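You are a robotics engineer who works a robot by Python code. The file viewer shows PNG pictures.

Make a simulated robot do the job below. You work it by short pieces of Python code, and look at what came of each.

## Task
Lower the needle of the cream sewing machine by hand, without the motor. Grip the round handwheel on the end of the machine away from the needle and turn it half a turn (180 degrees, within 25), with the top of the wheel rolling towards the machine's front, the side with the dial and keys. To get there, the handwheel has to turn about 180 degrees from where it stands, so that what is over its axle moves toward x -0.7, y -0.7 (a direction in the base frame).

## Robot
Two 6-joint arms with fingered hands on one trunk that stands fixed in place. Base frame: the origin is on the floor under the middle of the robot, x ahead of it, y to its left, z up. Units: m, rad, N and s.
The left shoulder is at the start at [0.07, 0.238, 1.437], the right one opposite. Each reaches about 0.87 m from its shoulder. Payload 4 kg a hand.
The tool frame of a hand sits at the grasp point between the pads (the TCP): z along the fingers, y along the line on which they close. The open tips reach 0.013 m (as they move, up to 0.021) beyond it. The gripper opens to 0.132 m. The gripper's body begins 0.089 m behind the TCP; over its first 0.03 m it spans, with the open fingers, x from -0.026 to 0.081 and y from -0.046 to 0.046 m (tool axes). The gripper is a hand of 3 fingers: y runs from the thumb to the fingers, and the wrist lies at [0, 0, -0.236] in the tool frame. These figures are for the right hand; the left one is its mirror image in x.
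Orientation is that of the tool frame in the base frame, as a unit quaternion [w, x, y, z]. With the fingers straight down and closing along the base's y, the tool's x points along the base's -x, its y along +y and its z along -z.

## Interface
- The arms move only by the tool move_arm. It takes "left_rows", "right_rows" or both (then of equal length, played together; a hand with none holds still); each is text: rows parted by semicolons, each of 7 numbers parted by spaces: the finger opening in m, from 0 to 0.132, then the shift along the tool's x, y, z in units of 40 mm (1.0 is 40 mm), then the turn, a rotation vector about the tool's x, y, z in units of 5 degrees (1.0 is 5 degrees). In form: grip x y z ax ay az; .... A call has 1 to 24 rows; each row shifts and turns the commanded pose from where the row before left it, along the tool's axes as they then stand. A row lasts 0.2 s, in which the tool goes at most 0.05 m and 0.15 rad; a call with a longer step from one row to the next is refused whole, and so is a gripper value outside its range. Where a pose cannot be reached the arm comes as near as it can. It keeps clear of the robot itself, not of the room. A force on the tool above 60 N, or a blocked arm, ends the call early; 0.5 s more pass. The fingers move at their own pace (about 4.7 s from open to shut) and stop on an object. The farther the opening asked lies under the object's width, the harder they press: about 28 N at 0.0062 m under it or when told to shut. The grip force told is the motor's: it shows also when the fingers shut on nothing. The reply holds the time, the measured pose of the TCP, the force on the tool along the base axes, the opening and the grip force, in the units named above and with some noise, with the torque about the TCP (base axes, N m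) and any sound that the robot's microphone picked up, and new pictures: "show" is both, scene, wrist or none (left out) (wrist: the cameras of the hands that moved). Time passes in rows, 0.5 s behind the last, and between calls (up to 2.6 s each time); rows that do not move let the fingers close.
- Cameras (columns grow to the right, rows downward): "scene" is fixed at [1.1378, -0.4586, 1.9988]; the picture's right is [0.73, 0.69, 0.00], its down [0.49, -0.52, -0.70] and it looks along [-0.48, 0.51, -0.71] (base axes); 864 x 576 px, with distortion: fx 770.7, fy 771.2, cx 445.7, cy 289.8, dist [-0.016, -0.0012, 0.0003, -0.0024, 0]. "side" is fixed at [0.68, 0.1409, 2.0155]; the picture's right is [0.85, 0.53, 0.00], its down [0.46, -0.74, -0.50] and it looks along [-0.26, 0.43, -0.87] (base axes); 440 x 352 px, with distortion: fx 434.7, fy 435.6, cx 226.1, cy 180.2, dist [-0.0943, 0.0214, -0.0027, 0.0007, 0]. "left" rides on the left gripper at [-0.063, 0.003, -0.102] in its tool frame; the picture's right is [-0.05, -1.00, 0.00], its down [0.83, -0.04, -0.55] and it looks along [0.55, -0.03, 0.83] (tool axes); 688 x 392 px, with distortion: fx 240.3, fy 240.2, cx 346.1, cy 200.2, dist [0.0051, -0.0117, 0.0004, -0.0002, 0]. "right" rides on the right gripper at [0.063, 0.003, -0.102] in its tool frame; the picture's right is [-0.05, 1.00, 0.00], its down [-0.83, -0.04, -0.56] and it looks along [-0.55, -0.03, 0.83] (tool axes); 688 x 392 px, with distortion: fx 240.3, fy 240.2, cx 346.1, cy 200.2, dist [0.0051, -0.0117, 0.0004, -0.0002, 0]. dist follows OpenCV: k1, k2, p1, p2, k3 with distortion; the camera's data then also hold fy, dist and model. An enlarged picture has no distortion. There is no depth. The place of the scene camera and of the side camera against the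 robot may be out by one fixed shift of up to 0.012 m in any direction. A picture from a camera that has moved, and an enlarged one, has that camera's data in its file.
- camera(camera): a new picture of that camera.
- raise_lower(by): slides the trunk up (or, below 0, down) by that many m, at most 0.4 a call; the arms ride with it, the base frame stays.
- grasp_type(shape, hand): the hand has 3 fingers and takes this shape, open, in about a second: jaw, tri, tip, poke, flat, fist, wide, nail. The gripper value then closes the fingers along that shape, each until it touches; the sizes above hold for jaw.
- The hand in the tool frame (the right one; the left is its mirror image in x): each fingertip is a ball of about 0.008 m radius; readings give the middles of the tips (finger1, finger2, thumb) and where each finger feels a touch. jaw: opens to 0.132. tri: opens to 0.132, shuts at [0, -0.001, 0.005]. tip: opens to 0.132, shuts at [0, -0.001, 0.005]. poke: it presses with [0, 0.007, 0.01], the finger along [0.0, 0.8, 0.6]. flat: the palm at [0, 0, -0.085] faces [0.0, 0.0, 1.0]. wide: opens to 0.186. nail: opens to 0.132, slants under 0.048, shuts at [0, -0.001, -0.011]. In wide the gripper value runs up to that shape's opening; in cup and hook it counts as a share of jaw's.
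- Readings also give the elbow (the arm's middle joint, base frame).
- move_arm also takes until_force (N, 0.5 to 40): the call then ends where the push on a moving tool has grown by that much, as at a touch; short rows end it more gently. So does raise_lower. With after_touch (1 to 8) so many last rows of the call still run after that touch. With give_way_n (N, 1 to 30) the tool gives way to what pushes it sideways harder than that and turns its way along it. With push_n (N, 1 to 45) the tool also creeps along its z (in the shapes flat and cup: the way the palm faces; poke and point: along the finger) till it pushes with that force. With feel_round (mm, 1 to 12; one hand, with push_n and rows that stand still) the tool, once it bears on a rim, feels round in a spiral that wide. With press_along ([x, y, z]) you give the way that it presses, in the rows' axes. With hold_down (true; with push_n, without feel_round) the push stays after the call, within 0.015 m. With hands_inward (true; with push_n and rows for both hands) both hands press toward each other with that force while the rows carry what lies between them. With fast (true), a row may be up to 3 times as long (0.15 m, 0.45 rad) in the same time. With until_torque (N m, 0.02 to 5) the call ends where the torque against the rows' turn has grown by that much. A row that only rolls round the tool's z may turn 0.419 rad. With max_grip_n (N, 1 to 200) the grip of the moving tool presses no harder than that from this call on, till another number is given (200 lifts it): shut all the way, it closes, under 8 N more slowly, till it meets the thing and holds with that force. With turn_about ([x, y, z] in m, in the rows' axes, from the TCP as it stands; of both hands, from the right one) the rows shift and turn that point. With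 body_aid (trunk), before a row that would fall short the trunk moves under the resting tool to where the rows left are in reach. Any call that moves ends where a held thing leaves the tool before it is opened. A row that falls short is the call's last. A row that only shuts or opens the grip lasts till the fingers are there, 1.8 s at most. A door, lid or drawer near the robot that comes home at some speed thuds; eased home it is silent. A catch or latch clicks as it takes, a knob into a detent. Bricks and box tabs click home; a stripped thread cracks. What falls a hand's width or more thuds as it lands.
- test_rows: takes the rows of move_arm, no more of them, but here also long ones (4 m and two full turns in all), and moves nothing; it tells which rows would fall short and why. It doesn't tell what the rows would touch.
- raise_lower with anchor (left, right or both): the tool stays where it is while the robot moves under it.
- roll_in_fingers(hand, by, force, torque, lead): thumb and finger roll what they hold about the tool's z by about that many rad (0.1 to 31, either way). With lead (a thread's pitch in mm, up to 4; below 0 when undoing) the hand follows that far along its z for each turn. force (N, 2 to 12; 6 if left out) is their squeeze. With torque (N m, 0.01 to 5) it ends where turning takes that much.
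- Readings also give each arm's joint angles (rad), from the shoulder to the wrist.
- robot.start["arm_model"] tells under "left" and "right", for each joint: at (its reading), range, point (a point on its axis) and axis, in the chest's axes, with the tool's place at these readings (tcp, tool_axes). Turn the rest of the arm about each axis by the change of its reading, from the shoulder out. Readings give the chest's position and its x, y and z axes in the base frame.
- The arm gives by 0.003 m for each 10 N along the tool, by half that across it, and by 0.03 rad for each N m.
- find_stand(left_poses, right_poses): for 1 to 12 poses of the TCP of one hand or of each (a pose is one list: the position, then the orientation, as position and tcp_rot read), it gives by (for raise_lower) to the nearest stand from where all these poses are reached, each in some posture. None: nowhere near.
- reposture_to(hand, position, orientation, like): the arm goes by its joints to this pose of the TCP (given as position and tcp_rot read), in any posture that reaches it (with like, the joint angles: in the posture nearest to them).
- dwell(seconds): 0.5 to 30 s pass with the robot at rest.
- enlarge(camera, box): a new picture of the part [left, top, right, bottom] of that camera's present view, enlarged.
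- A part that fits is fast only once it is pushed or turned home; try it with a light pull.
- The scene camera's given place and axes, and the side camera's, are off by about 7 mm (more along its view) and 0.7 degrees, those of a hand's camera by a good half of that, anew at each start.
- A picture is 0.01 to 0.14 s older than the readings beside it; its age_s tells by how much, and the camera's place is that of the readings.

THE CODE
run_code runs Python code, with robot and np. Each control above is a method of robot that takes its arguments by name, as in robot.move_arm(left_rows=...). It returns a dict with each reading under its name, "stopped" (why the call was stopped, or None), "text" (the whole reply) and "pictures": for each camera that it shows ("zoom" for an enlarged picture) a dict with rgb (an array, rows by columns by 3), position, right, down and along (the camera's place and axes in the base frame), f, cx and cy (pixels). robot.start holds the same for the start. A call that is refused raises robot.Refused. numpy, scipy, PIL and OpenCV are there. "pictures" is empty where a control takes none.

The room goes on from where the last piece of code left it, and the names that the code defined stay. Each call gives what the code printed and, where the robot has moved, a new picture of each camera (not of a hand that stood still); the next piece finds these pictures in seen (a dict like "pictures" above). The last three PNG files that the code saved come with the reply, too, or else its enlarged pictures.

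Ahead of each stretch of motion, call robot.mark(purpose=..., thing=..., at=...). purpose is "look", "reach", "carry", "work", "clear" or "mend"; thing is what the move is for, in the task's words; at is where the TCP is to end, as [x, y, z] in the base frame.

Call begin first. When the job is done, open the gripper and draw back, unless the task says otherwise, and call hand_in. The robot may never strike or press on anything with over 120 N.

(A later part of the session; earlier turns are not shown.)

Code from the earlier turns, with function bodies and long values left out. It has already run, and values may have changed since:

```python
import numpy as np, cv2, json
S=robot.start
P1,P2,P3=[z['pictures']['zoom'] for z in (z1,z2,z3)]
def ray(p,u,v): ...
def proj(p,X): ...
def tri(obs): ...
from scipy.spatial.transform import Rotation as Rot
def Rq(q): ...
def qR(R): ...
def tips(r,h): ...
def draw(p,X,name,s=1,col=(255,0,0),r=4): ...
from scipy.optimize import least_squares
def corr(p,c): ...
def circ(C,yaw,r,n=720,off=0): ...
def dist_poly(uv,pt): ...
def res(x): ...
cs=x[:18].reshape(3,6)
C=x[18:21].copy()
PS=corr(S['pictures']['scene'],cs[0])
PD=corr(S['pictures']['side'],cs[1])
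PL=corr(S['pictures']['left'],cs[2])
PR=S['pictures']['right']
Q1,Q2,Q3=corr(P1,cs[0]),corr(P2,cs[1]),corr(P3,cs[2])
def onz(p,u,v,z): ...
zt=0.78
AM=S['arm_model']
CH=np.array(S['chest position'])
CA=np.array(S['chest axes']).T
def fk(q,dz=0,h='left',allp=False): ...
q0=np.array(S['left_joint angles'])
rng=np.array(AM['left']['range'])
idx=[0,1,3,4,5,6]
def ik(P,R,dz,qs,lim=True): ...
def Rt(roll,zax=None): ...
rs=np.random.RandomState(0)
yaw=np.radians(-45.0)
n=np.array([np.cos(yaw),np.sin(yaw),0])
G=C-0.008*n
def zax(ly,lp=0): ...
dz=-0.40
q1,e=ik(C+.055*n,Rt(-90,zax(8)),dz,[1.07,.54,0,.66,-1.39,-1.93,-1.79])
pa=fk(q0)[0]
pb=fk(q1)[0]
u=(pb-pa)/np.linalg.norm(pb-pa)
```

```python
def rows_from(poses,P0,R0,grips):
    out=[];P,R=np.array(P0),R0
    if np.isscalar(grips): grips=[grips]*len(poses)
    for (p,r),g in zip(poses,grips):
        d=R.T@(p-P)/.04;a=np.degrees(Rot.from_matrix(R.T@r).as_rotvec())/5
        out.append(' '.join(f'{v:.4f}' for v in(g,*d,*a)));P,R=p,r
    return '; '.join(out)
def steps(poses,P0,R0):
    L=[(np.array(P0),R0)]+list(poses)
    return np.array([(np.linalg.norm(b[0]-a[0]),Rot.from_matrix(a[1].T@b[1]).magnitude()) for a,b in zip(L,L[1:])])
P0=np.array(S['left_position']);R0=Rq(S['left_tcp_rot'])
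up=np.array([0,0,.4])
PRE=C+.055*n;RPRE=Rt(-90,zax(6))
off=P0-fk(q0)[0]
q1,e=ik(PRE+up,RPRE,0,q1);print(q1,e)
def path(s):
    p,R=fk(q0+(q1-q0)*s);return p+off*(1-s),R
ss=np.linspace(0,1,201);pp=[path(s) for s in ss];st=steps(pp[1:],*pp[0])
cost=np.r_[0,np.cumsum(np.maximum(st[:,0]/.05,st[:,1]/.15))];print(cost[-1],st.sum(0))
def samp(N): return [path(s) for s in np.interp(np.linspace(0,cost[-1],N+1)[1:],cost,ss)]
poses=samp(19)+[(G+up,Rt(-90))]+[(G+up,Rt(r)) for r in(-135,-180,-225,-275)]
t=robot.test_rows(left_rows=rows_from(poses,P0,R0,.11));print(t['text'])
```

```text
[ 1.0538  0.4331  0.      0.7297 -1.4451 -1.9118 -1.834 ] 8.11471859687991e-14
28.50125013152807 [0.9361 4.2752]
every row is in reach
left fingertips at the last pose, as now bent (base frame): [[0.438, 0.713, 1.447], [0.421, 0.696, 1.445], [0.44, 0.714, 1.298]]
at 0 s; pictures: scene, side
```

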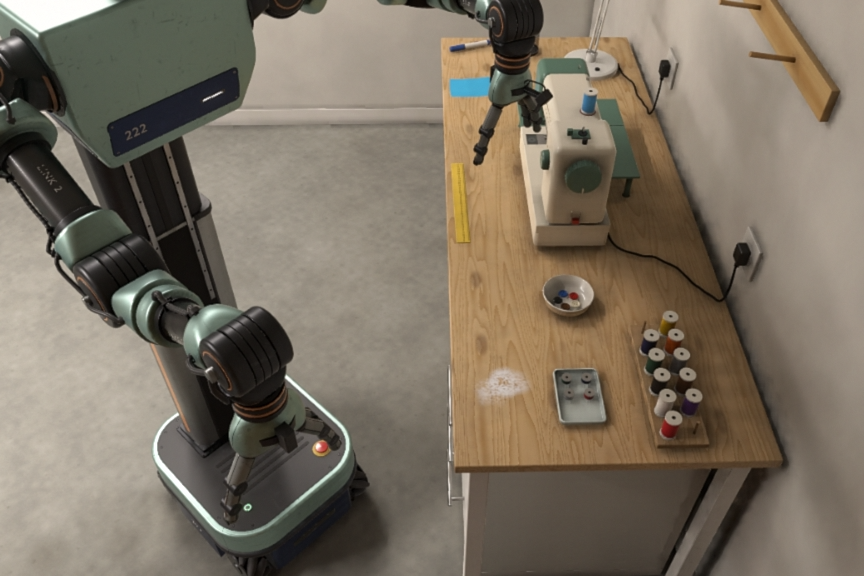

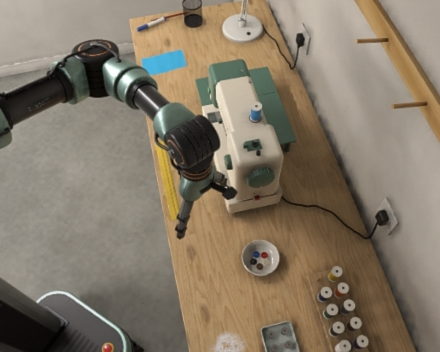

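```python
ROLL0=-60
RPRE=Rt(ROLL0,zax(6))
q1,e=ik(PRE+up,RPRE,0,q1);print(q1,e)
def qp(s,c):
    q=q0+(q1-q0)*s;q=q.copy();q[idx]+=c[:6]*s*(1-s)+c[6:]*s*(1-s)*(2*s-1);return q
def rr(c):
    Q=[qp(s,c) for s in np.linspace(0,1,17)];F=[fk(q) for q in Q];o=[]
    for i in range(16):
        o+=list((F[i+1][0]-F[i][0])/.05)+list(Rot.from_matrix(F[i][1].T@F[i+1][1]).as_rotvec()/.15)+list((Q[i+1]-Q[i])/.22)
    return np.array(o)
cb=least_squares(rr,np.zeros(12),max_nfev=25).x
def path(s):
    p,R=fk(qp(s,cb));return p+off*(1-s),R
for s in np.linspace(0,1,11):
    p,R,ps=fk(qp(s,cb),0,allp=True)
    print(round(s,1),qp(s,cb).round(2),p,R[:,2].round(2),round((p[0]+p[1])*.7071,3))
pp=[path(s) for s in ss];st=steps(pp[1:],*pp[0])
cost=np.r_[0,np.cumsum(np.maximum(st[:,0]/.05,st[:,1]/.15))];print(cost[-1],st.sum(0))
poses=samp(19)+[(G+up,Rt(ROLL0))]+[(G+up,Rt(ROLL0-r)) for r in(45,90,135,190)]
t=robot.test_rows(left_rows=rows_from(poses,P0,R0,.11));print(t['text'])
poses=samp(24);print(steps(poses,P0,R0).max(0))
t=robot.test_rows(left_rows=rows_from(poses,P0,R0,.11));print(t['text'])
```

```text
[ 1.0537  0.4331  0.      0.7299 -1.4451 -1.9118 -2.3576] 4.242772519079058e-14
0.0 [ 0.12  1.3   0.    1.94 -1.78  1.78 -1.21] [0.4103 0.4636 1.1805] [ 0.  0. -1.] 0.618
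0.1 [ 0.08  1.32  0.    1.69 -1.81  1.41 -1.34] [0.484  0.5316 1.1578] [ 0.26 -0.04 -0.96] 0.718
0.2 [ 0.06  1.26  0.    1.48 -1.81  1.03 -1.48] [0.5478 0.5953 1.1482] [ 0.55 -0.01 -0.84] 0.808
0.3 [ 0.09  1.16  0.    1.31 -1.79  0.65 -1.61] [0.5966 0.6505 1.1509] [ 0.79  0.07 -0.61] 0.882
0.4 [ 0.14  1.03  0.    1.16 -1.75  0.27 -1.74] [0.6263 0.6958 1.1631] [ 0.92  0.23 -0.32] 0.935
0.5 [ 0.22  0.88  0.    1.05 -1.69 -0.1  -1.86] [0.6351 0.7287 1.1806] [ 0.9   0.44 -0.03] 0.964
0.6 [ 0.34  0.73  0.    0.96 -1.63 -0.48 -1.98] [0.6256 0.7452 1.2001] [0.72 0.67 0.19] 0.969
0.7 [ 0.48  0.59  0.    0.88 -1.57 -0.85 -2.09] [0.6034 0.7427 1.2234] [0.42 0.86 0.3 ] 0.952
0.8 [ 0.64  0.49  0.    0.82 -1.51 -1.21 -2.19] [0.5733 0.7231 1.2566] [0.06 0.96 0.29] 0.917
0.9 [ 0.84  0.43  0.    0.77 -1.47 -1.57 -2.28] [0.5349 0.6936 1.3054] [-0.3   0.94  0.18] 0.869
1.0 [ 1.05  0.43  0.    0.73 -1.45 -1.91 -2.36] [0.4834 0.6627 1.3694] [-0.63  0.78 -0.  ] 0.81
24.503815202560173 [0.6298 3.6579]
left hand would fall short: row 9, 10, 11, 12, 13, 14, 15, 16, 17, 18, 19, 20, 21, 22, 23, 24 (row 9: the arm can't take that pose from this posture; short by 0.012 m and 0.14 rad; another posture of the arm reaches the last pose; with body_aid the robot looks for a place from which the rows are in reach)
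left fingertips at the last pose, as now bent (base frame): [[0.46, 0.735, 1.438], [0.444, 0.719, 1.446], [0.417, 0.691, 1.302]]
[0.051  0.1532]
every row is in reach
left fingertips at the last pose, as now bent (base frame): [[0.442, 0.636, 1.314], [0.458, 0.649, 1.302], [0.508, 0.688, 1.437]]
at 0 s; pictures: scene, side
```

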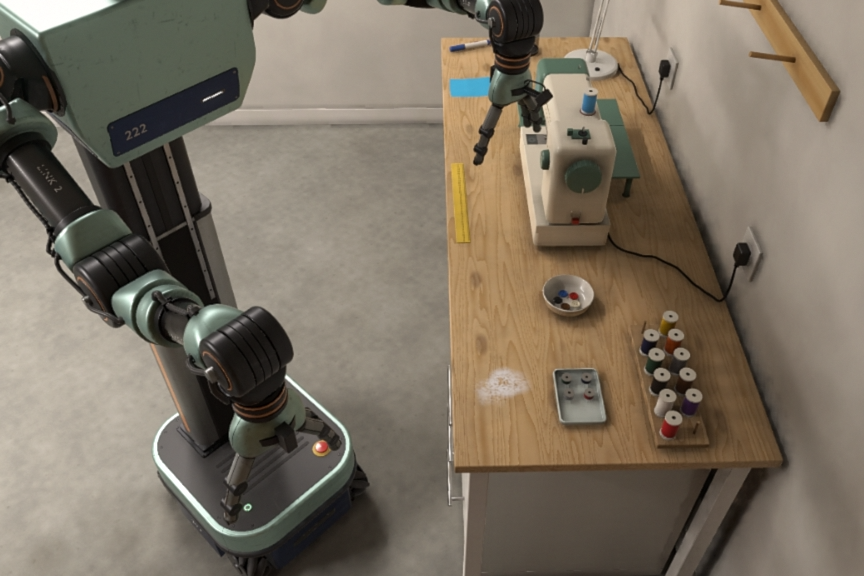

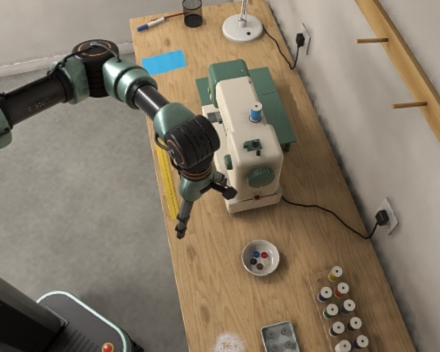

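```python
for W in([.62,.48],[.59,.48],[.56,.48]):
  for ly in(6,20,35,50,60,70):
    Pm=np.array([*W,C[2]+.4])+.236*zax(ly);Rm=Rt(-60,zax(ly))
    qm,e=ik(Pm,Rm,0,q1)
    F=np.array([fk(q0+(qm-q0)*s)[0] for s in np.linspace(0,1,21)]);u=F[-1]-F[0];u/=np.linalg.norm(u)
    print(W,ly,Pm.round(3),qm.round(2),'dev',np.linalg.norm(np.cross(F-F[0],u),axis=1).max().round(3),'wall',((F[:,0]+F[:,1])*.7071).max().round(3),'z',F[:,2].min().round(3),F[:,2].max().round(3),'back',round((Pm-up-C)@n,3))
```

```text
[0.62, 0.48] 6 [0.471 0.663 1.369] [ 0.99  0.45  0.    0.84 -1.43 -1.92 -2.41] dev 0.282 wall 0.941 z 1.18 1.531 back 0.046
[0.62, 0.48] 20 [0.52  0.694 1.369] [ 0.99  0.45  0.    0.84 -1.35 -1.69 -2.39] dev 0.265 wall 0.956 z 1.18 1.517 back 0.059
[0.62, 0.48] 35 [0.579 0.712 1.369] [ 0.99  0.45  0.    0.84 -1.28 -1.44 -2.4 ] dev 0.244 wall 0.973 z 1.18 1.503 back 0.087
[0.62, 0.48] 50 [0.641 0.715 1.369] [ 0.99  0.45  0.    0.84 -1.19 -1.19 -2.42] dev 0.22 wall 0.989 z 1.18 1.489 back 0.129
[0.62, 0.48] 60 [0.681 0.708 1.369] [ 0.99  0.45  0.    0.84 -1.13 -1.03 -2.45] dev 0.204 wall 0.998 z 1.18 1.48 back 0.163
[0.62, 0.48] 70 [0.72  0.694 1.369] [ 0.99  0.45  0.    0.84 -1.05 -0.87 -2.49] dev 0.19 wall 1.006 z 1.18 1.473 back 0.2
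[0.59, 0.48] 6 [0.441 0.663 1.369] [ 0.85  0.51  0.    1.07 -1.39 -1.96 -2.52] dev 0.313 wall 0.906 z 1.18 1.545 back 0.025
[0.59, 0.48] 20 [0.49  0.694 1.369] [ 0.85  0.51  0.    1.07 -1.29 -1.74 -2.49] dev 0.295 wall 0.923 z 1.18 1.531 back 0.038
[0.59, 0.48] 35 [0.549 0.712 1.369] [ 0.85  0.51  0.    1.07 -1.18 -1.5  -2.49] dev 0.275 wall 0.942 z 1.18 1.517 back 0.066
[0.59, 0.48] 50 [0.611 0.715 1.369] [ 0.85  0.51  0.    1.07 -1.08 -1.26 -2.51] dev 0.253 wall 0.961 z 1.18 1.503 back 0.108
[0.59, 0.48] 60 [0.651 0.708 1.369] [ 0.85  0.51  0.    1.07 -1.   -1.1  -2.54] dev 0.238 wall 0.972 z 1.18 1.495 back 0.142
[0.59, 0.48] 70 [0.69  0.694 1.369] [ 0.85  0.51  0.    1.07 -0.91 -0.94 -2.59] dev 0.223 wall 0.982 z 1.18 1.488 back 0.179
[0.56, 0.48] 6 [0.411 0.663 1.369] [ 0.73  0.57  0.    1.25 -1.33 -2.01 -2.59] dev 0.337 wall 0.877 z 1.18 1.555 back 0.004
[0.56, 0.48] 20 [0.46  0.694 1.369] [ 0.73  0.57  0.    1.25 -1.22 -1.79 -2.55] dev 0.32 wall 0.896 z 1.18 1.541 back 0.017
[0.56, 0.48] 35 [0.519 0.712 1.369] [ 0.73  0.57  0.    1.25 -1.1  -1.56 -2.54] dev 0.3 wall 0.916 z 1.18 1.526 back 0.045
[0.56, 0.48] 50 [0.581 0.715 1.369] [ 0.73  0.57  0.    1.25 -0.98 -1.32 -2.56] dev 0.278 wall 0.936 z 1.18 1.512 back 0.087
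[0.56, 0.48] 60 [0.621 0.708 1.369] [ 0.73  0.57  0.    1.25 -0.9  -1.17 -2.59] dev 0.263 wall 0.949 z 1.18 1.504 back 0.12
[0.56, 0.48] 70 [0.66  0.694 1.369] [ 0.73  0.57  0.    1.25 -0.8  -1.01 -2.63] dev 0.248 wall 0.96 z 1.18 1.497 back 0.158
at 0 s; pictures: none, as the robot has not moved
```

```python
peg=np.array([.6685,.8271,1.303]);out=[]
for wx in(.56,.59,.62,.64):
 for wy in(.42,.45,.48):
  for ly in(70,80,90,100):
    Pm=np.array([wx,wy,C[2]+.4])+.236*zax(ly);Rm=Rt(-60,zax(ly))
    qm,e=ik(Pm,Rm,0,q1)
    F=np.array([fk(q0+(qm-q0)*s)[0] for s in np.linspace(0,1,21)]);u=F[-1]-F[0];u/=np.linalg.norm(u)
    dev=np.linalg.norm(np.cross(F-F[0],u),axis=1).max()
    if dev<.19: print(wx,wy,ly,Pm.round(3),qm.round(2),'dev',dev.round(3),'wall',((F[:,0]+F[:,1])*.7071).max().round(3),'z',F[:,2].max().round(3),'peg',np.linalg.norm((Pm-peg)[:2]).round(3),'len',(np.linalg.norm(np.diff(F,axis=0),axis=1).sum()+np.linalg.norm(Pm-up-PRE)).round(3))
```

```text
0.59 0.42 100 [0.783 0.555 1.369] [ 0.79  0.41  0.    1.22 -0.51 -0.64 -2.94] dev 0.184 wall 0.947 z 1.484 peg 0.295 len 1.037
0.62 0.42 70 [0.72  0.634 1.369] [ 0.91  0.37  0.    1.03 -1.06 -0.99 -2.56] dev 0.184 wall 0.967 z 1.48 peg 0.2 len 0.958
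0.62 0.42 80 [0.755 0.613 1.369] [ 0.91  0.37  0.    1.03 -0.95 -0.83 -2.63] dev 0.172 wall 0.972 z 1.474 peg 0.231 len 0.979
0.62 0.42 90 [0.787 0.587 1.369] [ 0.91  0.37  0.    1.03 -0.81 -0.69 -2.73] dev 0.163 wall 0.972 z 1.472 peg 0.268 len 1.006
0.62 0.42 100 [0.813 0.555 1.369] [ 0.91  0.37  0.    1.03 -0.61 -0.56 -2.89] dev 0.159 wall 0.968 z 1.473 peg 0.308 len 1.044
0.62 0.45 70 [0.72  0.664 1.369] [ 0.94  0.41  0.    0.95 -1.04 -0.93 -2.53] dev 0.189 wall 0.986 z 1.477 peg 0.171 len 0.959
0.62 0.45 80 [0.755 0.643 1.369] [ 0.94  0.41  0.    0.95 -0.94 -0.78 -2.6 ] dev 0.177 wall 0.992 z 1.472 peg 0.203 len 0.977
0.62 0.45 90 [0.787 0.617 1.369] [ 0.94  0.41  0.    0.95 -0.79 -0.63 -2.71] dev 0.167 wall 0.993 z 1.47 peg 0.241 len 1.002
0.62 0.45 100 [0.813 0.585 1.369] [ 0.94  0.41  0.    0.95 -0.58 -0.49 -2.89] dev 0.163 wall 0.989 z 1.473 peg 0.282 len 1.039
0.62 0.48 70 [0.72  0.694 1.369] [ 0.99  0.45  0.    0.84 -1.05 -0.87 -2.49] dev 0.19 wall 1.006 z 1.473 peg 0.143 len 0.961
0.62 0.48 80 [0.755 0.673 1.369] [ 0.99  0.45  0.    0.85 -0.95 -0.71 -2.57] dev 0.177 wall 1.012 z 1.468 peg 0.177 len 0.975
0.62 0.48 90 [0.787 0.647 1.369] [ 0.99  0.45  0.    0.85 -0.79 -0.56 -2.69] dev 0.167 wall 1.014 z 1.466 peg 0.216 len 0.998
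0.62 0.48 100 [0.813 0.615 1.369] [ 0.99  0.45  0.    0.85 -0.56 -0.42 -2.9 ] dev 0.165 wall 1.01 z 1.472 peg 0.257 len 1.035
0.64 0.42 70 [0.74  0.634 1.369] [ 1.    0.34  0.    0.87 -1.14 -0.94 -2.49] dev 0.16 wall 0.984 z 1.468 peg 0.206 len 0.953
0.64 0.42 80 [0.775 0.613 1.369] [ 1.    0.34  0.    0.87 -1.05 -0.79 -2.55] dev 0.148 wall 0.987 z 1.462 peg 0.239 len 0.973
0.64 0.42 90 [0.807 0.587 1.369] [ 1.    0.34  0.    0.87 -0.92 -0.63 -2.65] dev 0.139 wall 0.988 z 1.459 peg 0.277 len 1.001
0.64 0.42 100 [0.833 0.555 1.369] [ 1.    0.34  0.    0.87 -0.72 -0.49 -2.81] dev 0.136 wall 0.983 z 1.462 peg 0.318 len 1.041
0.64 0.45 70 [0.74  0.664 1.369] [ 1.04  0.38  0.    0.77 -1.15 -0.88 -2.45] dev 0.163 wall 1.005 z 1.464 peg 0.178 len 0.951
0.64 0.45 80 [0.775 0.643 1.369] [ 1.04  0.38  0.    0.77 -1.05 -0.72 -2.51] dev 0.149 wall 1.008 z 1.458 peg 0.213 len 0.967
0.64 0.45 90 [0.807 0.617 1.369] [ 1.04  0.38  0.    0.77 -0.92 -0.57 -2.61] dev 0.139 wall 1.008 z 1.456 peg 0.252 len 0.992
0.64 0.45 100 [0.833 0.585 1.369] [ 1.04  0.38  0.    0.77 -0.71 -0.42 -2.8 ] dev 0.137 wall 1.003 z 1.459 peg 0.293 len 1.032
0.64 0.48 70 [0.74  0.694 1.369] [ 1.11  0.42  0.    0.64 -1.19 -0.81 -2.38] dev 0.158 wall 1.026 z 1.457 peg 0.151 len 0.945
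0.64 0.48 80 [0.775 0.673 1.369] [ 1.11  0.42  0.    0.64 -1.1  -0.65 -2.44] dev 0.143 wall 1.029 z 1.45 peg 0.187 len 0.957
0.64 0.48 90 [0.807 0.647 1.369] [ 1.11  0.42  0.    0.64 -0.98 -0.48 -2.55] dev 0.132 wall 1.029 z 1.448 peg 0.227 len 0.978
0.64 0.48 100 [0.833 0.615 1.369] [ 1.11  0.42  0.    0.64 -0.75 -0.34 -2.76] dev 0.131 wall 1.024 z 1.453 peg 0.268 len 1.017
at 0 s; pictures: none, as the robot has not moved
```

```python
Pm=np.array([.64,.42,C[2]+.4])+.236*zax(58);Rm=Rt(ROLL0,zax(58))
qm,e=ik(Pm,Rm,0,q1)
F=np.array([fk(q0+(qm-q0)*s)[0] for s in np.linspace(0,1,21)]);u=F[-1]-F[0];u/=np.linalg.norm(u)
dev=np.linalg.norm(np.cross(F-F[0],u),axis=1).max();print(Pm,qm,dev);assert dev<.19
robot.mark(purpose='reach',thing='handwheel',at=[float(v) for v in Pm])
r=robot.reposture_to(hand='left',position=[float(v) for v in Pm],orientation=qR(Rm),like=[float(v) for v in qm])
print(r['text'])
```

```text
[0.6931 0.65   1.3694] [ 0.9969  0.3396  0.      0.8688 -1.2284 -1.1398 -2.4435] 0.17653251195484312
Traceback (most recent call last):
  File "code12", line 7, in <module>
    r=robot.reposture_to(hand='left',position=[float(v) for v in Pm],orientation=qR(Rm),like=[float(v) for v in qm])
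Refused: it found no way there; nothing moved
at 0 s; pictures: scene, side
```

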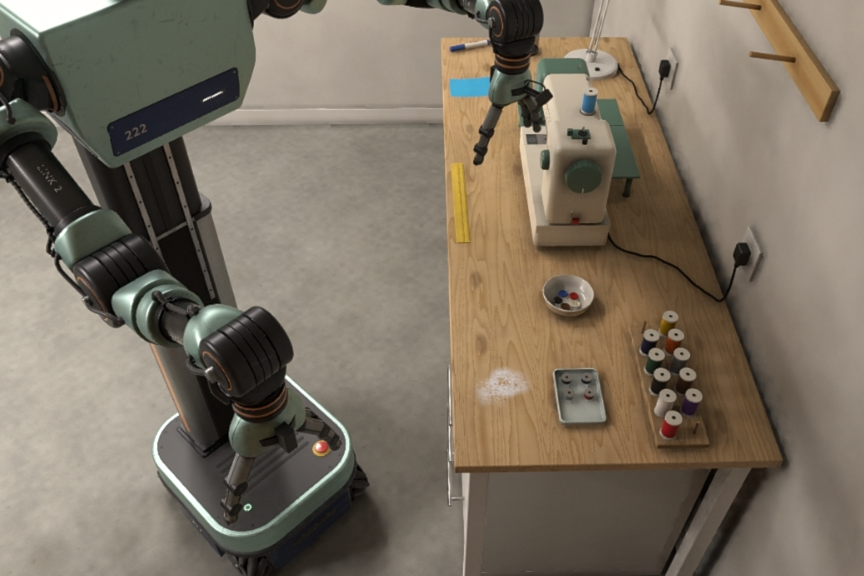

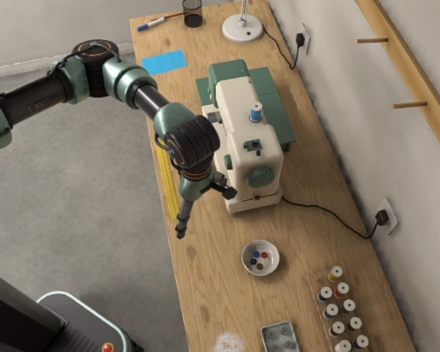

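```python
def devs(qa,qb):
    s=np.linspace(0,1,21);F=np.array([fk(qa+(qb-qa)*t)[0] for t in s]);d=F[-1]-F[0]
    t=np.clip((F-F[0])@d/(d@d),0,1)
    return np.linalg.norm(F-F[0]-np.outer(t,d),axis=1).max().round(3),np.linalg.norm(F-F[0]-np.outer(s,d),axis=1).max().round(3),((F[:,0]+F[:,1])*.7071).max().round(3),F[:,2].min().round(3),F[:,2].max().round(3)
print(devs(q0,qm))
def rr(c):
    Q=[qp(s,c) for s in np.linspace(0,1,17)];F=[fk(q) for q in Q];o=[]
    for i in range(16):
        o+=list((F[i+1][0]-F[i][0])/.05)+list(Rot.from_matrix(F[i][1].T@F[i+1][1]).as_rotvec()/.10)+list((Q[i+1]-Q[i])/.22)
        p=F[i+1][0];o+=[max(0,(p[0]+p[1])*.7071-.91)/.01,max(0,1.18+.19*min(1,(i+1)/16)-p[2])/.01]
    return np.array(o)
ROLL0=-50;RPRE=Rt(ROLL0,zax(6));q1,e=ik(PRE+up,RPRE,0,q1);print(q1)
cb=least_squares(rr,cb,max_nfev=25).x
for s in np.linspace(0,1,11):
    p,R,ps=fk(qp(s,cb),0,allp=True)
    print(round(s,1),qp(s,cb).round(2),p,R[:,2].round(2),round((p[0]+p[1])*.7071,3))
pp=[path(s) for s in ss];st=steps(pp[1:],*pp[0])
cost=np.r_[0,np.cumsum(np.maximum(st[:,0]/.05,st[:,1]/.15))];print(cost[-1],st.sum(0))
for N in(17,18,19,20,21,22):
    poses=samp(N)+[(G+up,Rt(ROLL0))]+[(G+up,Rt(ROLL0-179))]
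    t=robot.test_rows(left_rows=rows_from(poses,P0,R0,.11));print(N,t['text'][:200])
print(off, np.array(S['right_position'])-fk(np.array(S['right_joint angles']),h='right')[0])
```

```text
(np.float64(0.177), np.float64(0.246), np.float64(0.977), np.float64(1.18), np.float64(1.477))
[ 1.0536  0.4331  0.      0.7299 -1.4451 -1.9118 -2.5322]
0.0 [ 0.12  1.3   0.    1.94 -1.78  1.78 -1.21] [0.4103 0.4636 1.1805] [ 0.  0. -1.] 0.618
0.1 [ 0.1   1.39  0.    1.72 -1.72  1.36 -1.36] [0.4973 0.5226 1.1953] [ 0.33 -0.06 -0.94] 0.721
0.2 [ 0.09  1.37  0.    1.57 -1.69  0.96 -1.53] [0.5726 0.5677 1.2191] [ 0.64 -0.06 -0.76] 0.806
0.3 [ 0.09  1.27  0.    1.47 -1.67  0.58 -1.7 ] [0.6274 0.5966 1.2442] [ 0.88 -0.03 -0.48] 0.865
0.4 [ 0.12  1.11  0.    1.41 -1.67  0.21 -1.88] [0.6587 0.6133 1.2689] [ 0.99  0.07 -0.15] 0.899
0.5 [ 0.17  0.93  0.    1.37 -1.67 -0.15 -2.05] [0.6667 0.6244 1.2931] [0.96 0.24 0.18] 0.913
0.6 [ 0.26  0.74  0.    1.32 -1.67 -0.5  -2.2 ] [0.654  0.6351 1.314 ] [0.78 0.47 0.41] 0.911
0.7 [ 0.39  0.57  0.    1.26 -1.65 -0.85 -2.33] [0.6263 0.645  1.3277] [0.5  0.71 0.5 ] 0.899
0.8 [ 0.56  0.44  0.    1.15 -1.61 -1.2  -2.44] [0.5906 0.6517 1.3356] [0.14 0.89 0.44] 0.878
0.9 [ 0.78  0.39  0.    0.98 -1.55 -1.55 -2.51] [0.5472 0.6564 1.3466] [-0.24  0.94  0.25] 0.851
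1.0 [ 1.05  0.43  0.    0.73 -1.45 -1.91 -2.53] [0.4834 0.6627 1.3694] [-0.63  0.78 -0.  ] 0.81
26.16555815956736 [0.5481 3.9248]
17 every row is in reach
left fingertips at the last pose, as now bent (base frame): [[0.475, 0.75, 1.421], [0.462, 0.738, 1.436], [0.4, 0.674, 1.316]]
18 left hand would fall short: row 8, 9, 10, 11, 12, 13, 14, 15, 16, 17, 18, 19, 20 (row 8: the arm can't take that pose from this posture; short by 0.009 m and 0.105 rad; another posture of the arm reac
19 left hand would fall short: row 9 (row 9: the arm can't take that pose from this posture; short by 0.014 m and 0.209 rad; another posture of the arm reaches the last pose; with body_aid the robot look
20 every row is in reach
left fingertips at the last pose, as now bent (base frame): [[0.474, 0.75, 1.42], [0.462, 0.737, 1.436], [0.4, 0.674, 1.315]]
21 every row is in reach
left fingertips at the last pose, as now bent (base frame): [[0.475, 0.751, 1.421], [0.462, 0.738, 1.436], [0.4, 0.675, 1.316]]
22 every row is in reach
left fingertips at the last pose, as now bent (base frame): [[0.475, 0.75, 1.421], [0.462, 0.737, 1.436], [0.4, 0.674, 1.316]]
[ 0.0019  0.0011 -0.0047] [ 0.0029  0.001  -0.0043]
at 0 s; pictures: scene, side
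```

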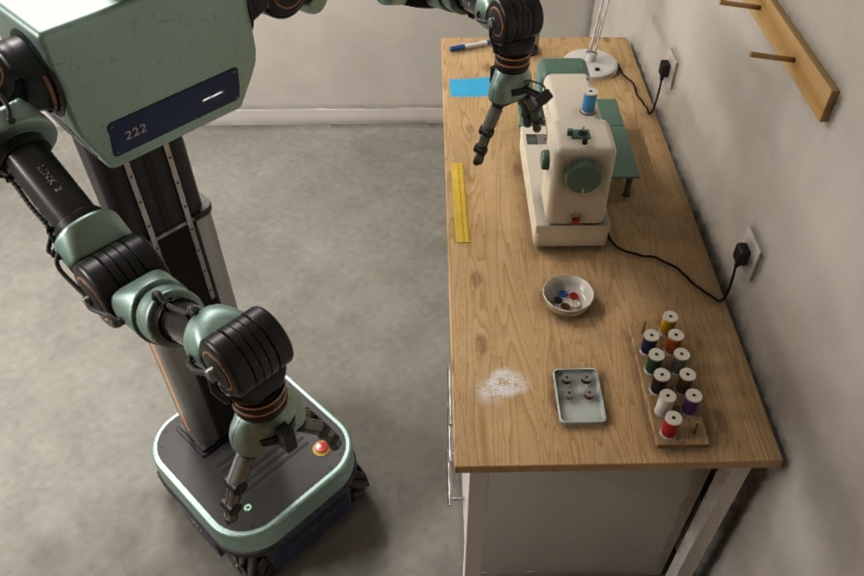

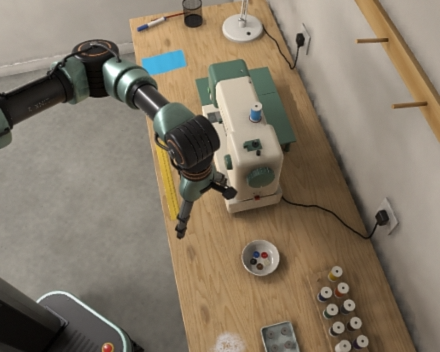

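```python
for s in(.6,.7,.75,.8,.85,.9,1):
    q=qp(s,cb);p,R,ps=fk(q,allp=True);print(s,q.round(2),p,'elbow',ps[3],'wrist',ps[5],devs(q0,q))
```

```text
0.6 [ 0.26  0.74  0.    1.32 -1.67 -0.5  -2.2 ] [0.654  0.6351 1.314 ] elbow [0.1604 0.4529 1.2164] wrist [0.469  0.5245 1.217 ] (np.float64(0.148), np.float64(0.154), np.float64(0.911), np.float64(1.175), np.float64(1.316))
0.7 [ 0.39  0.57  0.    1.26 -1.65 -0.85 -2.33] [0.6263 0.645  1.3277] elbow [0.1999 0.4095 1.1988] wrist [0.5093 0.4772 1.2094] (np.float64(0.182), np.float64(0.195), np.float64(0.906), np.float64(1.177), np.float64(1.354))
0.75 [ 0.47  0.5   0.    1.21 -1.64 -1.02 -2.39] [0.6092 0.6488 1.3319] elbow [0.2235 0.3902 1.1997] wrist [0.5328 0.4569 1.2171] (np.float64(0.197), np.float64(0.217), np.float64(0.908), np.float64(1.178), np.float64(1.376))
0.8 [ 0.56  0.44  0.    1.15 -1.61 -1.2  -2.44] [0.5906 0.6517 1.3356] elbow [0.2487 0.3745 1.2079] wrist [0.5574 0.4416 1.2327] (np.float64(0.21), np.float64(0.238), np.float64(0.913), np.float64(1.179), np.float64(1.401))
0.85 [ 0.66  0.4   0.    1.07 -1.59 -1.37 -2.48] [0.5703 0.654  1.34  ] elbow [0.2746 0.3637 1.2237] wrist [0.582  0.4335 1.256 ] (np.float64(0.222), np.float64(0.261), np.float64(0.921), np.float64(1.18), np.float64(1.429))
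0.9 [ 0.78  0.39  0.    0.98 -1.55 -1.55 -2.51] [0.5472 0.6564 1.3466] elbow [0.2996 0.3591 1.2476] wrist [0.6046 0.4351 1.2868] (np.float64(0.235), np.float64(0.285), np.float64(0.931), np.float64(1.18), np.float64(1.458))
1 [ 1.05  0.43  0.    0.73 -1.45 -1.91 -2.53] [0.4834 0.6627 1.3694] elbow [0.3379 0.3721 1.3203] wrist [0.6321 0.479  1.3693] (np.float64(0.267), np.float64(0.343), np.float64(0.957), np.float64(1.18), np.float64(1.523))
at 0 s; pictures: none, as the robot has not moved
```

```python
def wr(v):
    q=np.zeros(7);q[idx]=v;s=np.linspace(0,1,11)
    F=np.array([fk(q0+(q-q0)*t)[0] for t in s]);F2=np.array([fk(q+(q1-q)*t)[0] for t in s]);p,R,ps=fk(q,allp=True)
    dv=np.linalg.norm(F-F[0]-np.outer(s,F[-1]-F[0]),axis=1).max();A=np.r_[F,F2]
    return np.r_[(q-q0)/np.sqrt(.65),(q1-q)/np.sqrt(.35),np.diff(A,axis=0).ravel()*12,max(0,dv-.16)*200,max(0,((A[:,0]+A[:,1])*.7071).max()-.965)*200,max(0,q[5]+.5)*30,max(0,1.28-ps[3][2])*100,max(0,1.31-ps[5][2])*100,max(0,1.34-p[2])*100]
v=least_squares(wr,qp(.62,cb)[idx],max_nfev=40).x;qm=np.zeros(7);qm[idx]=v
Pm,Rm,ps=fk(qm,allp=True);print(qm,Pm,Rm,ps[3],ps[5],devs(q0,qm),devs(qm,q1))
for t in np.linspace(0,1,6):
    p,R=fk(q0+(qm-q0)*t);print(p,(p+np.array(S['left_fingertips'])@R.T).round(2).tolist())
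for t in np.linspace(0,1,6):
    p,R=fk(qm+(q1-qm)*t,-.4);T=p+np.array(S['left_fingertips'])@R.T;print(p,T.round(2).tolist(),((T-C)@n).round(3))
```

```text
[ 0.4177  0.9445  0.      1.1644 -1.8059 -0.4981 -2.0681] [0.6255 0.7317 1.4417] [[ 0.5105 -0.5222  0.6832]
 [ 0.2388  0.8493  0.4707]
 [-0.8261 -0.0771  0.5582]] [0.1738 0.4973 1.2785] [0.4641 0.6205 1.3097] (np.float64(0.159), np.float64(0.16), np.float64(0.96), np.float64(1.18), np.float64(1.442)) (np.float64(0.085), np.float64(0.088), np.float64(0.96), np.float64(1.369), np.float64(1.465))
[0.4103 0.4636 1.1805] [[0.42, 0.54, 1.18], [0.4, 0.54, 1.18], [0.41, 0.39, 1.18]]
[0.5317 0.4625 1.2   ] [[0.55, 0.53, 1.19], [0.53, 0.53, 1.18], [0.53, 0.39, 1.21]]
[0.6299 0.4987 1.2599] [[0.65, 0.57, 1.25], [0.63, 0.57, 1.23], [0.63, 0.42, 1.27]]
[0.682  0.5686 1.3359] [[0.69, 0.64, 1.34], [0.69, 0.64, 1.31], [0.69, 0.49, 1.34]]
[0.6786 0.6544 1.4026] [[0.66, 0.73, 1.41], [0.67, 0.73, 1.39], [0.7, 0.58, 1.41]]
[0.6255 0.7317 1.4417] [[0.58, 0.79, 1.45], [0.6, 0.8, 1.43], [0.67, 0.67, 1.45]]
[0.6255 0.7317 1.0417] [[0.58, 0.79, 1.05], [0.6, 0.8, 1.03], [0.67, 0.67, 1.05]] [0.034 0.038 0.18 ]
[0.5857 0.7586 1.0641] [[0.53, 0.81, 1.05], [0.55, 0.82, 1.04], [0.64, 0.71, 1.09]] [-0.015 -0.009  0.13 ]
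[0.5442 0.7708 1.0586] [[0.48, 0.81, 1.03], [0.5, 0.82, 1.02], [0.6, 0.74, 1.1]] [-0.046 -0.04   0.082]
[0.5107 0.7609 1.0327] [[0.45, 0.78, 0.99], [0.47, 0.79, 0.98], [0.56, 0.75, 1.09]] [-0.048 -0.043  0.049]
[0.4905 0.7248 0.9985] [[0.44, 0.72, 0.95], [0.45, 0.73, 0.93], [0.53, 0.74, 1.06]] [-0.016 -0.014  0.039]
[0.4834 0.6627 0.9694] [[0.44, 0.63, 0.92], [0.45, 0.64, 0.91], [0.52, 0.7, 1.03]] [0.044 0.046 0.056]
at 0 s; pictures: none, as the robot has not moved
```

```python
def wr(v):
    q=np.zeros(7);q[idx]=v;s=np.linspace(0,1,11)
    F=np.array([fk(q0+(q-q0)*t)[0] for t in s]);F2=np.array([fk(q+(q1-q)*t)[0] for t in s]);p,R,ps=fk(q,allp=True)
    dv=np.linalg.norm(F-F[0]-np.outer(s,F[-1]-F[0]),axis=1).max();A=np.r_[F,F2]
    return np.r_[(q-q0)/np.sqrt(.65),(q1-q)/np.sqrt(.35),np.diff(A,axis=0).ravel()*16,max(0,dv-.16)*200,max(0,((A[:,0]+A[:,1])*.7071).max()-.945)*200,max(0,q[5]+.5)*30,max(0,p[2]-1.37)*100,max(0,1.34-p[2])*100,max(0,.19-np.linalg.norm((A-peg)[:,:2],axis=1).min())*30]
v=least_squares(wr,qp(.62,cb)[idx],max_nfev=40).x;qm=np.zeros(7);qm[idx]=v
Pm,Rm,ps=fk(qm,allp=True);print(qm,Pm,Rm,ps[3],ps[5],devs(q0,qm),devs(qm,q1))
for qa,qb in((q0,qm),(qm,q1)):
  for t in np.linspace(0,1,6):
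    p,R=fk(qa+(qb-qa)*t);T=p+np.array(S['left_fingertips'])@R.T;print(p,T.round(2).tolist(),np.linalg.norm(T-peg,axis=1).min().round(3))
```

```text
[ 0.3169  0.5669  0.      1.3404 -1.9209 -0.679  -2.068 ] [0.6507 0.5775 1.3396] [[ 0.6506 -0.3767  0.6594]
 [ 0.0207  0.8768  0.4804]
 [-0.7591 -0.2989  0.5783]] [0.183  0.4097 1.1905] [0.4949 0.464  1.203 ] (np.float64(0.139), np.float64(0.16), np.float64(0.873), np.float64(1.175), np.float64(1.341)) (np.float64(0.066), np.float64(0.075), np.float64(0.889), np.float64(1.34), np.float64(1.394))
[0.4103 0.4636 1.1805] [[0.42, 0.54, 1.18], [0.4, 0.54, 1.18], [0.41, 0.39, 1.18]] 0.401
[0.5368 0.4293 1.1837] [[0.56, 0.5, 1.17], [0.54, 0.5, 1.16], [0.53, 0.36, 1.2]] 0.371
[0.6385 0.4314 1.2318] [[0.66, 0.5, 1.22], [0.65, 0.5, 1.2], [0.63, 0.36, 1.25]] 0.336
[0.6937 0.4709 1.2917] [[0.71, 0.54, 1.29], [0.71, 0.54, 1.26], [0.69, 0.4, 1.31]] 0.286
[0.6954 0.529  1.3331] [[0.69, 0.6, 1.33], [0.7, 0.6, 1.31], [0.71, 0.46, 1.35]] 0.226
[0.6507 0.5775 1.3396] [[0.62, 0.64, 1.33], [0.63, 0.64, 1.31], [0.68, 0.51, 1.36]] 0.186
[0.6507 0.5775 1.3396] [[0.62, 0.64, 1.33], [0.63, 0.64, 1.31], [0.68, 0.51, 1.36]] 0.186
[0.6217 0.6317 1.3764] [[0.58, 0.69, 1.35], [0.59, 0.69, 1.34], [0.66, 0.58, 1.41]] 0.16
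[0.5837 0.6715 1.3927] [[0.53, 0.71, 1.36], [0.55, 0.72, 1.34], [0.63, 0.64, 1.44]] 0.169
[0.5442 0.6914 1.392 ] [[0.49, 0.71, 1.35], [0.51, 0.72, 1.33], [0.59, 0.68, 1.45]] 0.199
[0.5095 0.6885 1.3813] [[0.46, 0.68, 1.33], [0.47, 0.69, 1.32], [0.55, 0.7, 1.44]] 0.222
[0.4834 0.6627 1.3694] [[0.44, 0.63, 1.32], [0.45, 0.64, 1.31], [0.52, 0.7, 1.43]] 0.235
at 0 s; pictures: none, as the robot has not moved
```

```python
fl=lambda v:[float(a) for a in v]
robot.mark(purpose='reach',thing='handwheel',at=fl(PRE+up))
r=robot.reposture_to(hand='left',position=fl(Pm+off),orientation=qR(Rm),like=fl(qm))
print(r['text'])
qa=np.array(r['left_joint angles']);assert np.abs(qa-qm).max()<.2 and not r['stopped']
Pa,Ra=np.array(r['left_position']),Rq(r['left_tcp_rot'])
N=16;rv=Rot.from_matrix(Ra.T@RPRE).as_rotvec();Wa=Pa-.236*Ra[:,2];Wb=PRE+up-.236*RPRE[:,2]
poses=[]
for s in np.linspace(0,1,N+1)[1:]:
    R=Ra@Rot.from_rotvec(rv*s).as_matrix();poses.append((Wa+(Wb-Wa)*s+.236*R[:,2],R))
q=qa;ok=True
for p,R in poses:
    q2,e=ik(p-off,R,0,q);ok&=(e<1e-3 and np.abs(q2-q).max()<.3);q=q2;print(p,q.round(2))
rows=rows_from(poses,Pa,Ra,.108);print(steps(poses,Pa,Ra).max(0))
t=robot.test_rows(left_rows=rows);print(t['text'])
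if ok and t['text'].startswith('every'):
    r=robot.move_arm(left_rows=rows);print(r['text'])
```

```text
Traceback (most recent call last):
  File "code17", line 4, in <module>
    r=robot.reposture_to(hand='left',position=fl(Pm+off),orientation=qR(Rm),like=fl(qm))
Refused: it found no way there; nothing moved
at 0 s; pictures: scene, side
```

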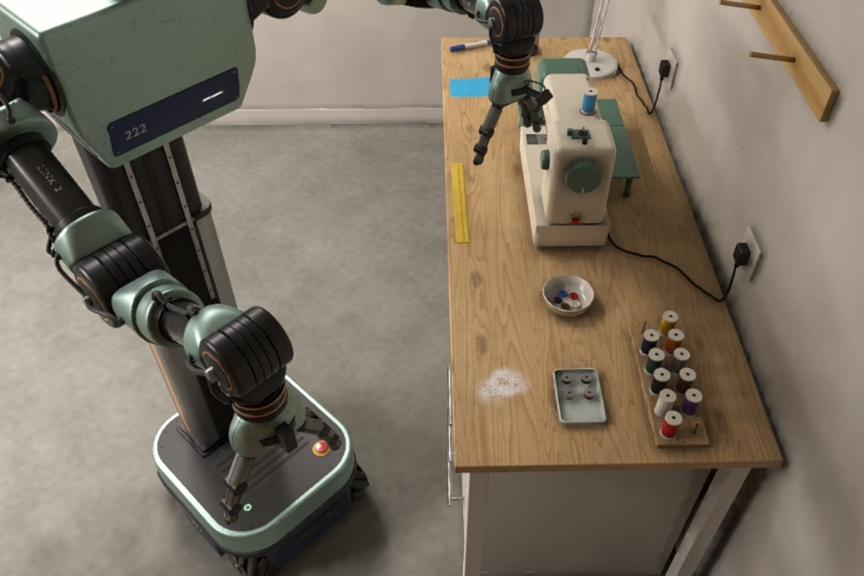

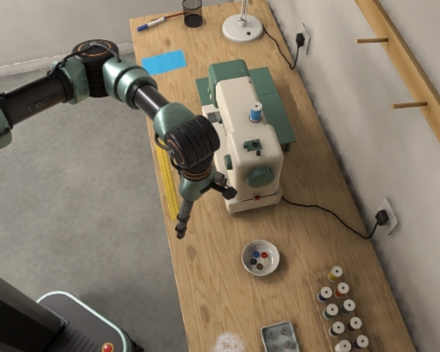

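```python
def mkpath(delta):
    def path(s):
        q=qp(s,cb);p,R,ps=fk(q,allp=True)
        q2=q.copy();q2[5]+=1e-3;ax6=Rot.from_matrix(fk(q2)[1]@R.T).as_rotvec();ax6/=np.linalg.norm(ax6)
        b=np.cross(ax6,R[:,2]);D=Rot.from_rotvec(b*delta*np.exp(-(q[5]/.9)**2)).as_matrix()
        return ps[5]+D@(p-ps[5])+off*min(1,(1-s)/.3),D@R
    return path
q6s=np.array([qp(s,cb)[5] for s in ss]);c0=np.interp(0,-q6s,cost);print(c0,cost[-1])
def trial(delta,ph,step=.97):
    pa=mkpath(delta);cc=c0+step*(np.arange(-10,9)+ph);cc=cc[cc>.2]
    poses=[pa(s) for s in np.interp(cc,cost,ss)]+[pa(.87),(PRE+up,RPRE),(G+up,Rt(ROLL0)),(G+up,Rt(ROLL0-179))]
    t=robot.test_rows(left_rows=rows_from(poses,P0,R0,.11))['text']
    return 'ok' if t.startswith('every') else 'X%d'%(t.split('(')[0].count(',')+1)
for d in(-.03,-.015,-.007,0,.007,.015,.03):
    print(d,[trial(d,ph) for ph in(0,.125,.25,.375,.5,.625,.75,.875)])
```

```text
11.105922304465047 26.16555815956736
-0.03 ['X12', 'X12', 'X13', 'X13', 'X13', 'X13', 'X13', 'X13']
-0.015 ['X4', 'ok', 'X13', 'ok', 'X13', 'X13', 'X4', 'X13']
-0.007 ['ok', 'ok', 'ok', 'ok', 'ok', 'ok', 'ok', 'ok']
0 ['ok', 'ok', 'ok', 'ok', 'ok', 'ok', 'ok', 'ok']
0.007 ['ok', 'ok', 'ok', 'ok', 'ok', 'ok', 'ok', 'ok']
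0.015 ['X2', 'X2', 'X4', 'X3', 'X5', 'X1', 'X3', 'X5']
0.03 ['X4', 'X6', 'X4', 'X4', 'X6', 'X4', 'X5', 'X5']
at 0 s; pictures: scene, side
```

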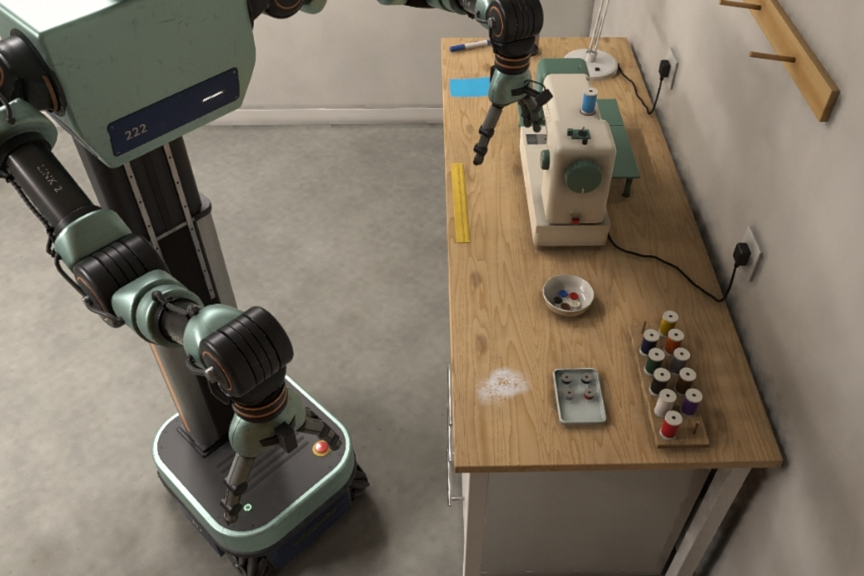

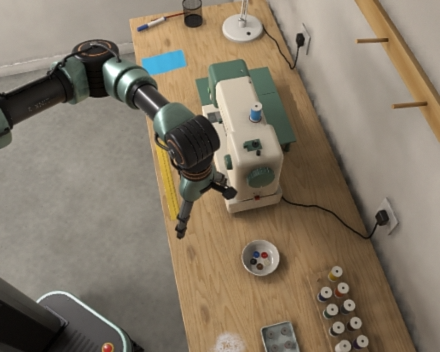

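```python
PW=np.array([.635,.46,C[2]+.4])+.236*zax(28);RW=Rt(ROLL0,zax(28))
q1,e=ik(PW-off,RW,0,q1);print(PW,q1,e)
def rr(c):
    Q=[qp(s,c) for s in np.linspace(0,1,17)];F=[fk(q) for q in Q];o=[]
    for i in range(16):
        o+=list((F[i+1][0]-F[i][0])/.05)+list(Rot.from_matrix(F[i][1].T@F[i+1][1]).as_rotvec()/.10)+list((Q[i+1]-Q[i])/.22)
        p=F[i+1][0];o+=[max(0,(p[0]+p[1])*.7071-.93)/.01,max(0,1.18+.19*min(1,(i+1)/16)-p[2])/.01]
    return np.array(o)
cb=least_squares(rr,cb,max_nfev=25).x
pa=mkpath(0)
def mkpath(delta):
    def path(s):
        q=qp(s,cb);p,R,ps=fk(q,allp=True)
        q2=q.copy();q2[5]+=1e-3;ax6=Rot.from_matrix(fk(q2)[1]@R.T).as_rotvec();ax6/=np.linalg.norm(ax6)
        b=np.cross(ax6,R[:,2]);D=Rot.from_rotvec(b*delta*np.exp(-(q[5]/.9)**2)).as_matrix()
        return ps[5]+D@(p-ps[5])+off,D@R
    return path
path=mkpath(0)
for s in np.linspace(0,1,11):
    p,R=path(s);T=p+np.array(S['left_fingertips'])@R.T
    print(round(s,1),qp(s,cb).round(2),p,np.linalg.norm(T-peg,axis=1).min().round(3),T[:,2].min().round(3))
print('tips from wheel face',(T-C)@n)
pp=[path(s) for s in ss];st=steps(pp[1:],*pp[0])
cost=np.r_[0,np.cumsum(np.maximum(st[:,0]/.05,st[:,1]/.15))]
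q6s=np.array([qp(s,cb)[5] for s in ss]);c0=np.interp(0,-q6s,cost);print(c0,cost[-1],c0/cost[-1]*24)
for d in(-.015,-.01,-.005,0,.005,.01,.015):
    path=mkpath(d);o=[]
    for N in(18,19,20,21,24):
        poses=samp(N)+([(PRE+up,RPRE),(G+up,Rt(ROLL0)),(G+up,Rt(ROLL0-179))] if N<24 else [])
        t=robot.test_rows(left_rows=rows_from(poses,P0,R0,.11))['text']
        o.append('ok' if t.startswith('every') else 'X%d'%(t.split('(')[0].count(',')+1))
    print(d,o)
```

```text
[0.566  0.6857 1.3694] [ 1.0248  0.406   0.      0.8088 -1.3572 -1.5784 -2.5622] 2.0455546655828578e-09
0.0 [ 0.12  1.3   0.    1.94 -1.78  1.78 -1.21] [0.4122 0.4647 1.1758] 0.401 1.171
0.1 [ 0.11  1.39  0.    1.7  -1.72  1.4  -1.35] [0.4933 0.5306 1.1916] 0.303 1.177
0.2 [ 0.11  1.38  0.    1.53 -1.68  1.03 -1.51] [0.5634 0.5813 1.2138] 0.22 1.194
0.3 [ 0.12  1.29  0.    1.43 -1.65  0.68 -1.67] [0.6175 0.6137 1.2352] 0.162 1.213
0.4 [ 0.15  1.15  0.    1.36 -1.62  0.35 -1.83] [0.654  0.6311 1.255 ] 0.131 1.232
0.5 [ 0.2   0.98  0.    1.32 -1.6   0.02 -1.98] [0.6727 0.6403 1.2751] 0.116 1.251
0.6 [ 0.28  0.8   0.    1.28 -1.58 -0.3  -2.13] [0.6745 0.6477 1.2953] 0.111 1.266
0.7 [ 0.4   0.63  0.    1.23 -1.55 -0.62 -2.27] [0.6627 0.656  1.3127] 0.12 1.274
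0.8 [ 0.56  0.49  0.    1.15 -1.5  -0.94 -2.39] [0.6419 0.6642 1.3269] 0.137 1.277
0.9 [ 0.76  0.41  0.    1.01 -1.44 -1.26 -2.49] [0.6131 0.6727 1.3434] 0.165 1.284
1.0 [ 1.02  0.41  0.    0.81 -1.36 -1.58 -2.56] [0.566  0.6857 1.3694] 0.184 1.305
tips from wheel face [0.066  0.0747 0.1159]
11.351539839171348 23.571847250731 11.557726182519009
-0.015 ['X13', 'X13', 'X14', 'X3', 'X13']
-0.01 ['X13', 'X13', 'X3', 'ok', 'ok']
-0.005 ['X13', 'ok', 'ok', 'ok', 'ok']
0 ['ok', 'ok', 'ok', 'ok', 'ok']
0.005 ['ok', 'ok', 'ok', 'ok', 'ok']
0.01 ['ok', 'ok', 'ok', 'ok', 'X1']
0.015 ['ok', 'ok', 'X1', 'X2', 'X2']
at 0 s; pictures: scene, side
```

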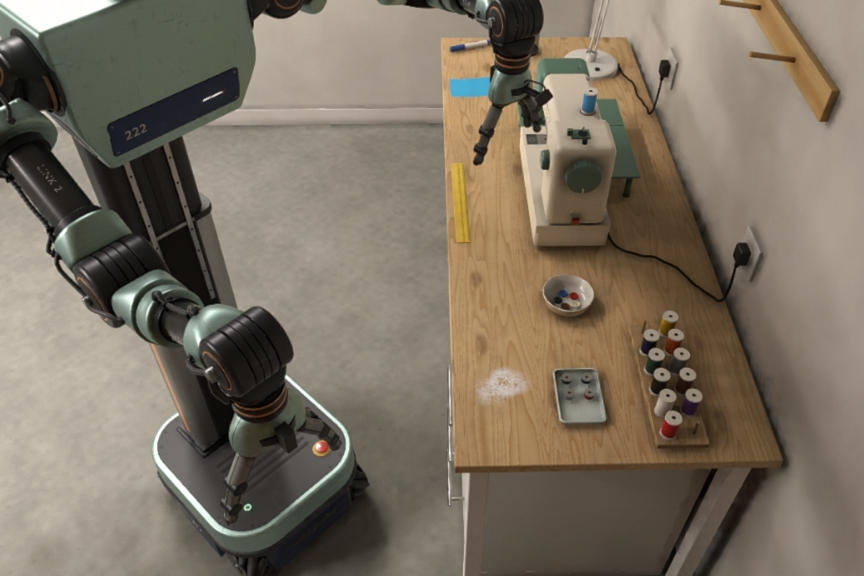

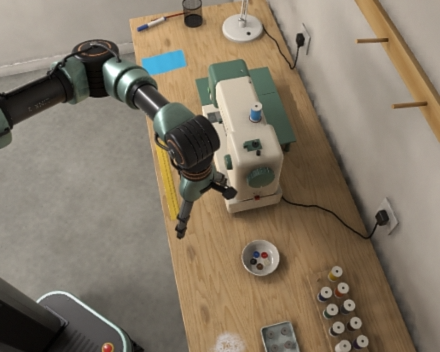

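```python
path=mkpath(0.001);poses=samp(24);print(steps(poses,P0,R0).max(0))
robot.mark(purpose='reach',thing='handwheel',at=fl(PW))
r=robot.move_arm(left_rows=rows_from(poses,P0,R0,.108));print(r['text'])
```

```text
[0.0491 0.1474]
clock: 5.5
left_position: [0.5657, 0.6876, 1.3694]
left_tcp_rot: [-0.622, 0.692, -0.141, -0.338]
left_ft_force: [-0.1, -0.3, 0.4]
left_moment: [0.01, 0.0, 0.02]
left_opening: 0.1064
left_finger_force: 0.0
left_shape: jaw
left_fingertips: [[-0.0118, 0.0624, 0.0044], [0.0115, 0.0616, 0.0049], [0.0001, -0.0629, 0.0035]]
left_joint angles: [1.016, 0.41, 0.0, 0.824, -1.353, -1.581, -2.566]
left_elbow: [0.3334, 0.3644, 1.3061]
right_position: [0.6554, -0.2369, 1.1606]
right_tcp_rot: [-0.001, 0.0, 1.0, -0.001]
right_ft_force: [-0.2, 0.0, -0.2]
right_moment: [0.0, 0.0, 0.0]
right_opening: 0.1319
right_finger_force: 0.1
right_shape: jaw
right_fingertips: [[0.012, 0.0743, 0.0047], [-0.0119, 0.0738, 0.0043], [0.0, -0.0756, 0.0037]]
right_joint angles: [0.997, 0.0, 0.0, 1.028, -0.002, -2.023, -1.571]
right_elbow: [0.3559, -0.2361, 1.2883]
left joints allow a turn about the tool's z of: [0.349, -5.411]
trunk travel left (down, up): [-0.882, 0.058]
chest position: [0.0058, 0.0005, 1.436]
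chest axes: [[1.0, 0.0, -0.0038], [0.0, 1.0, -0.0007], [0.0038, 0.0007, 1.0]]
at 6 s; pictures: scene, left, side
```

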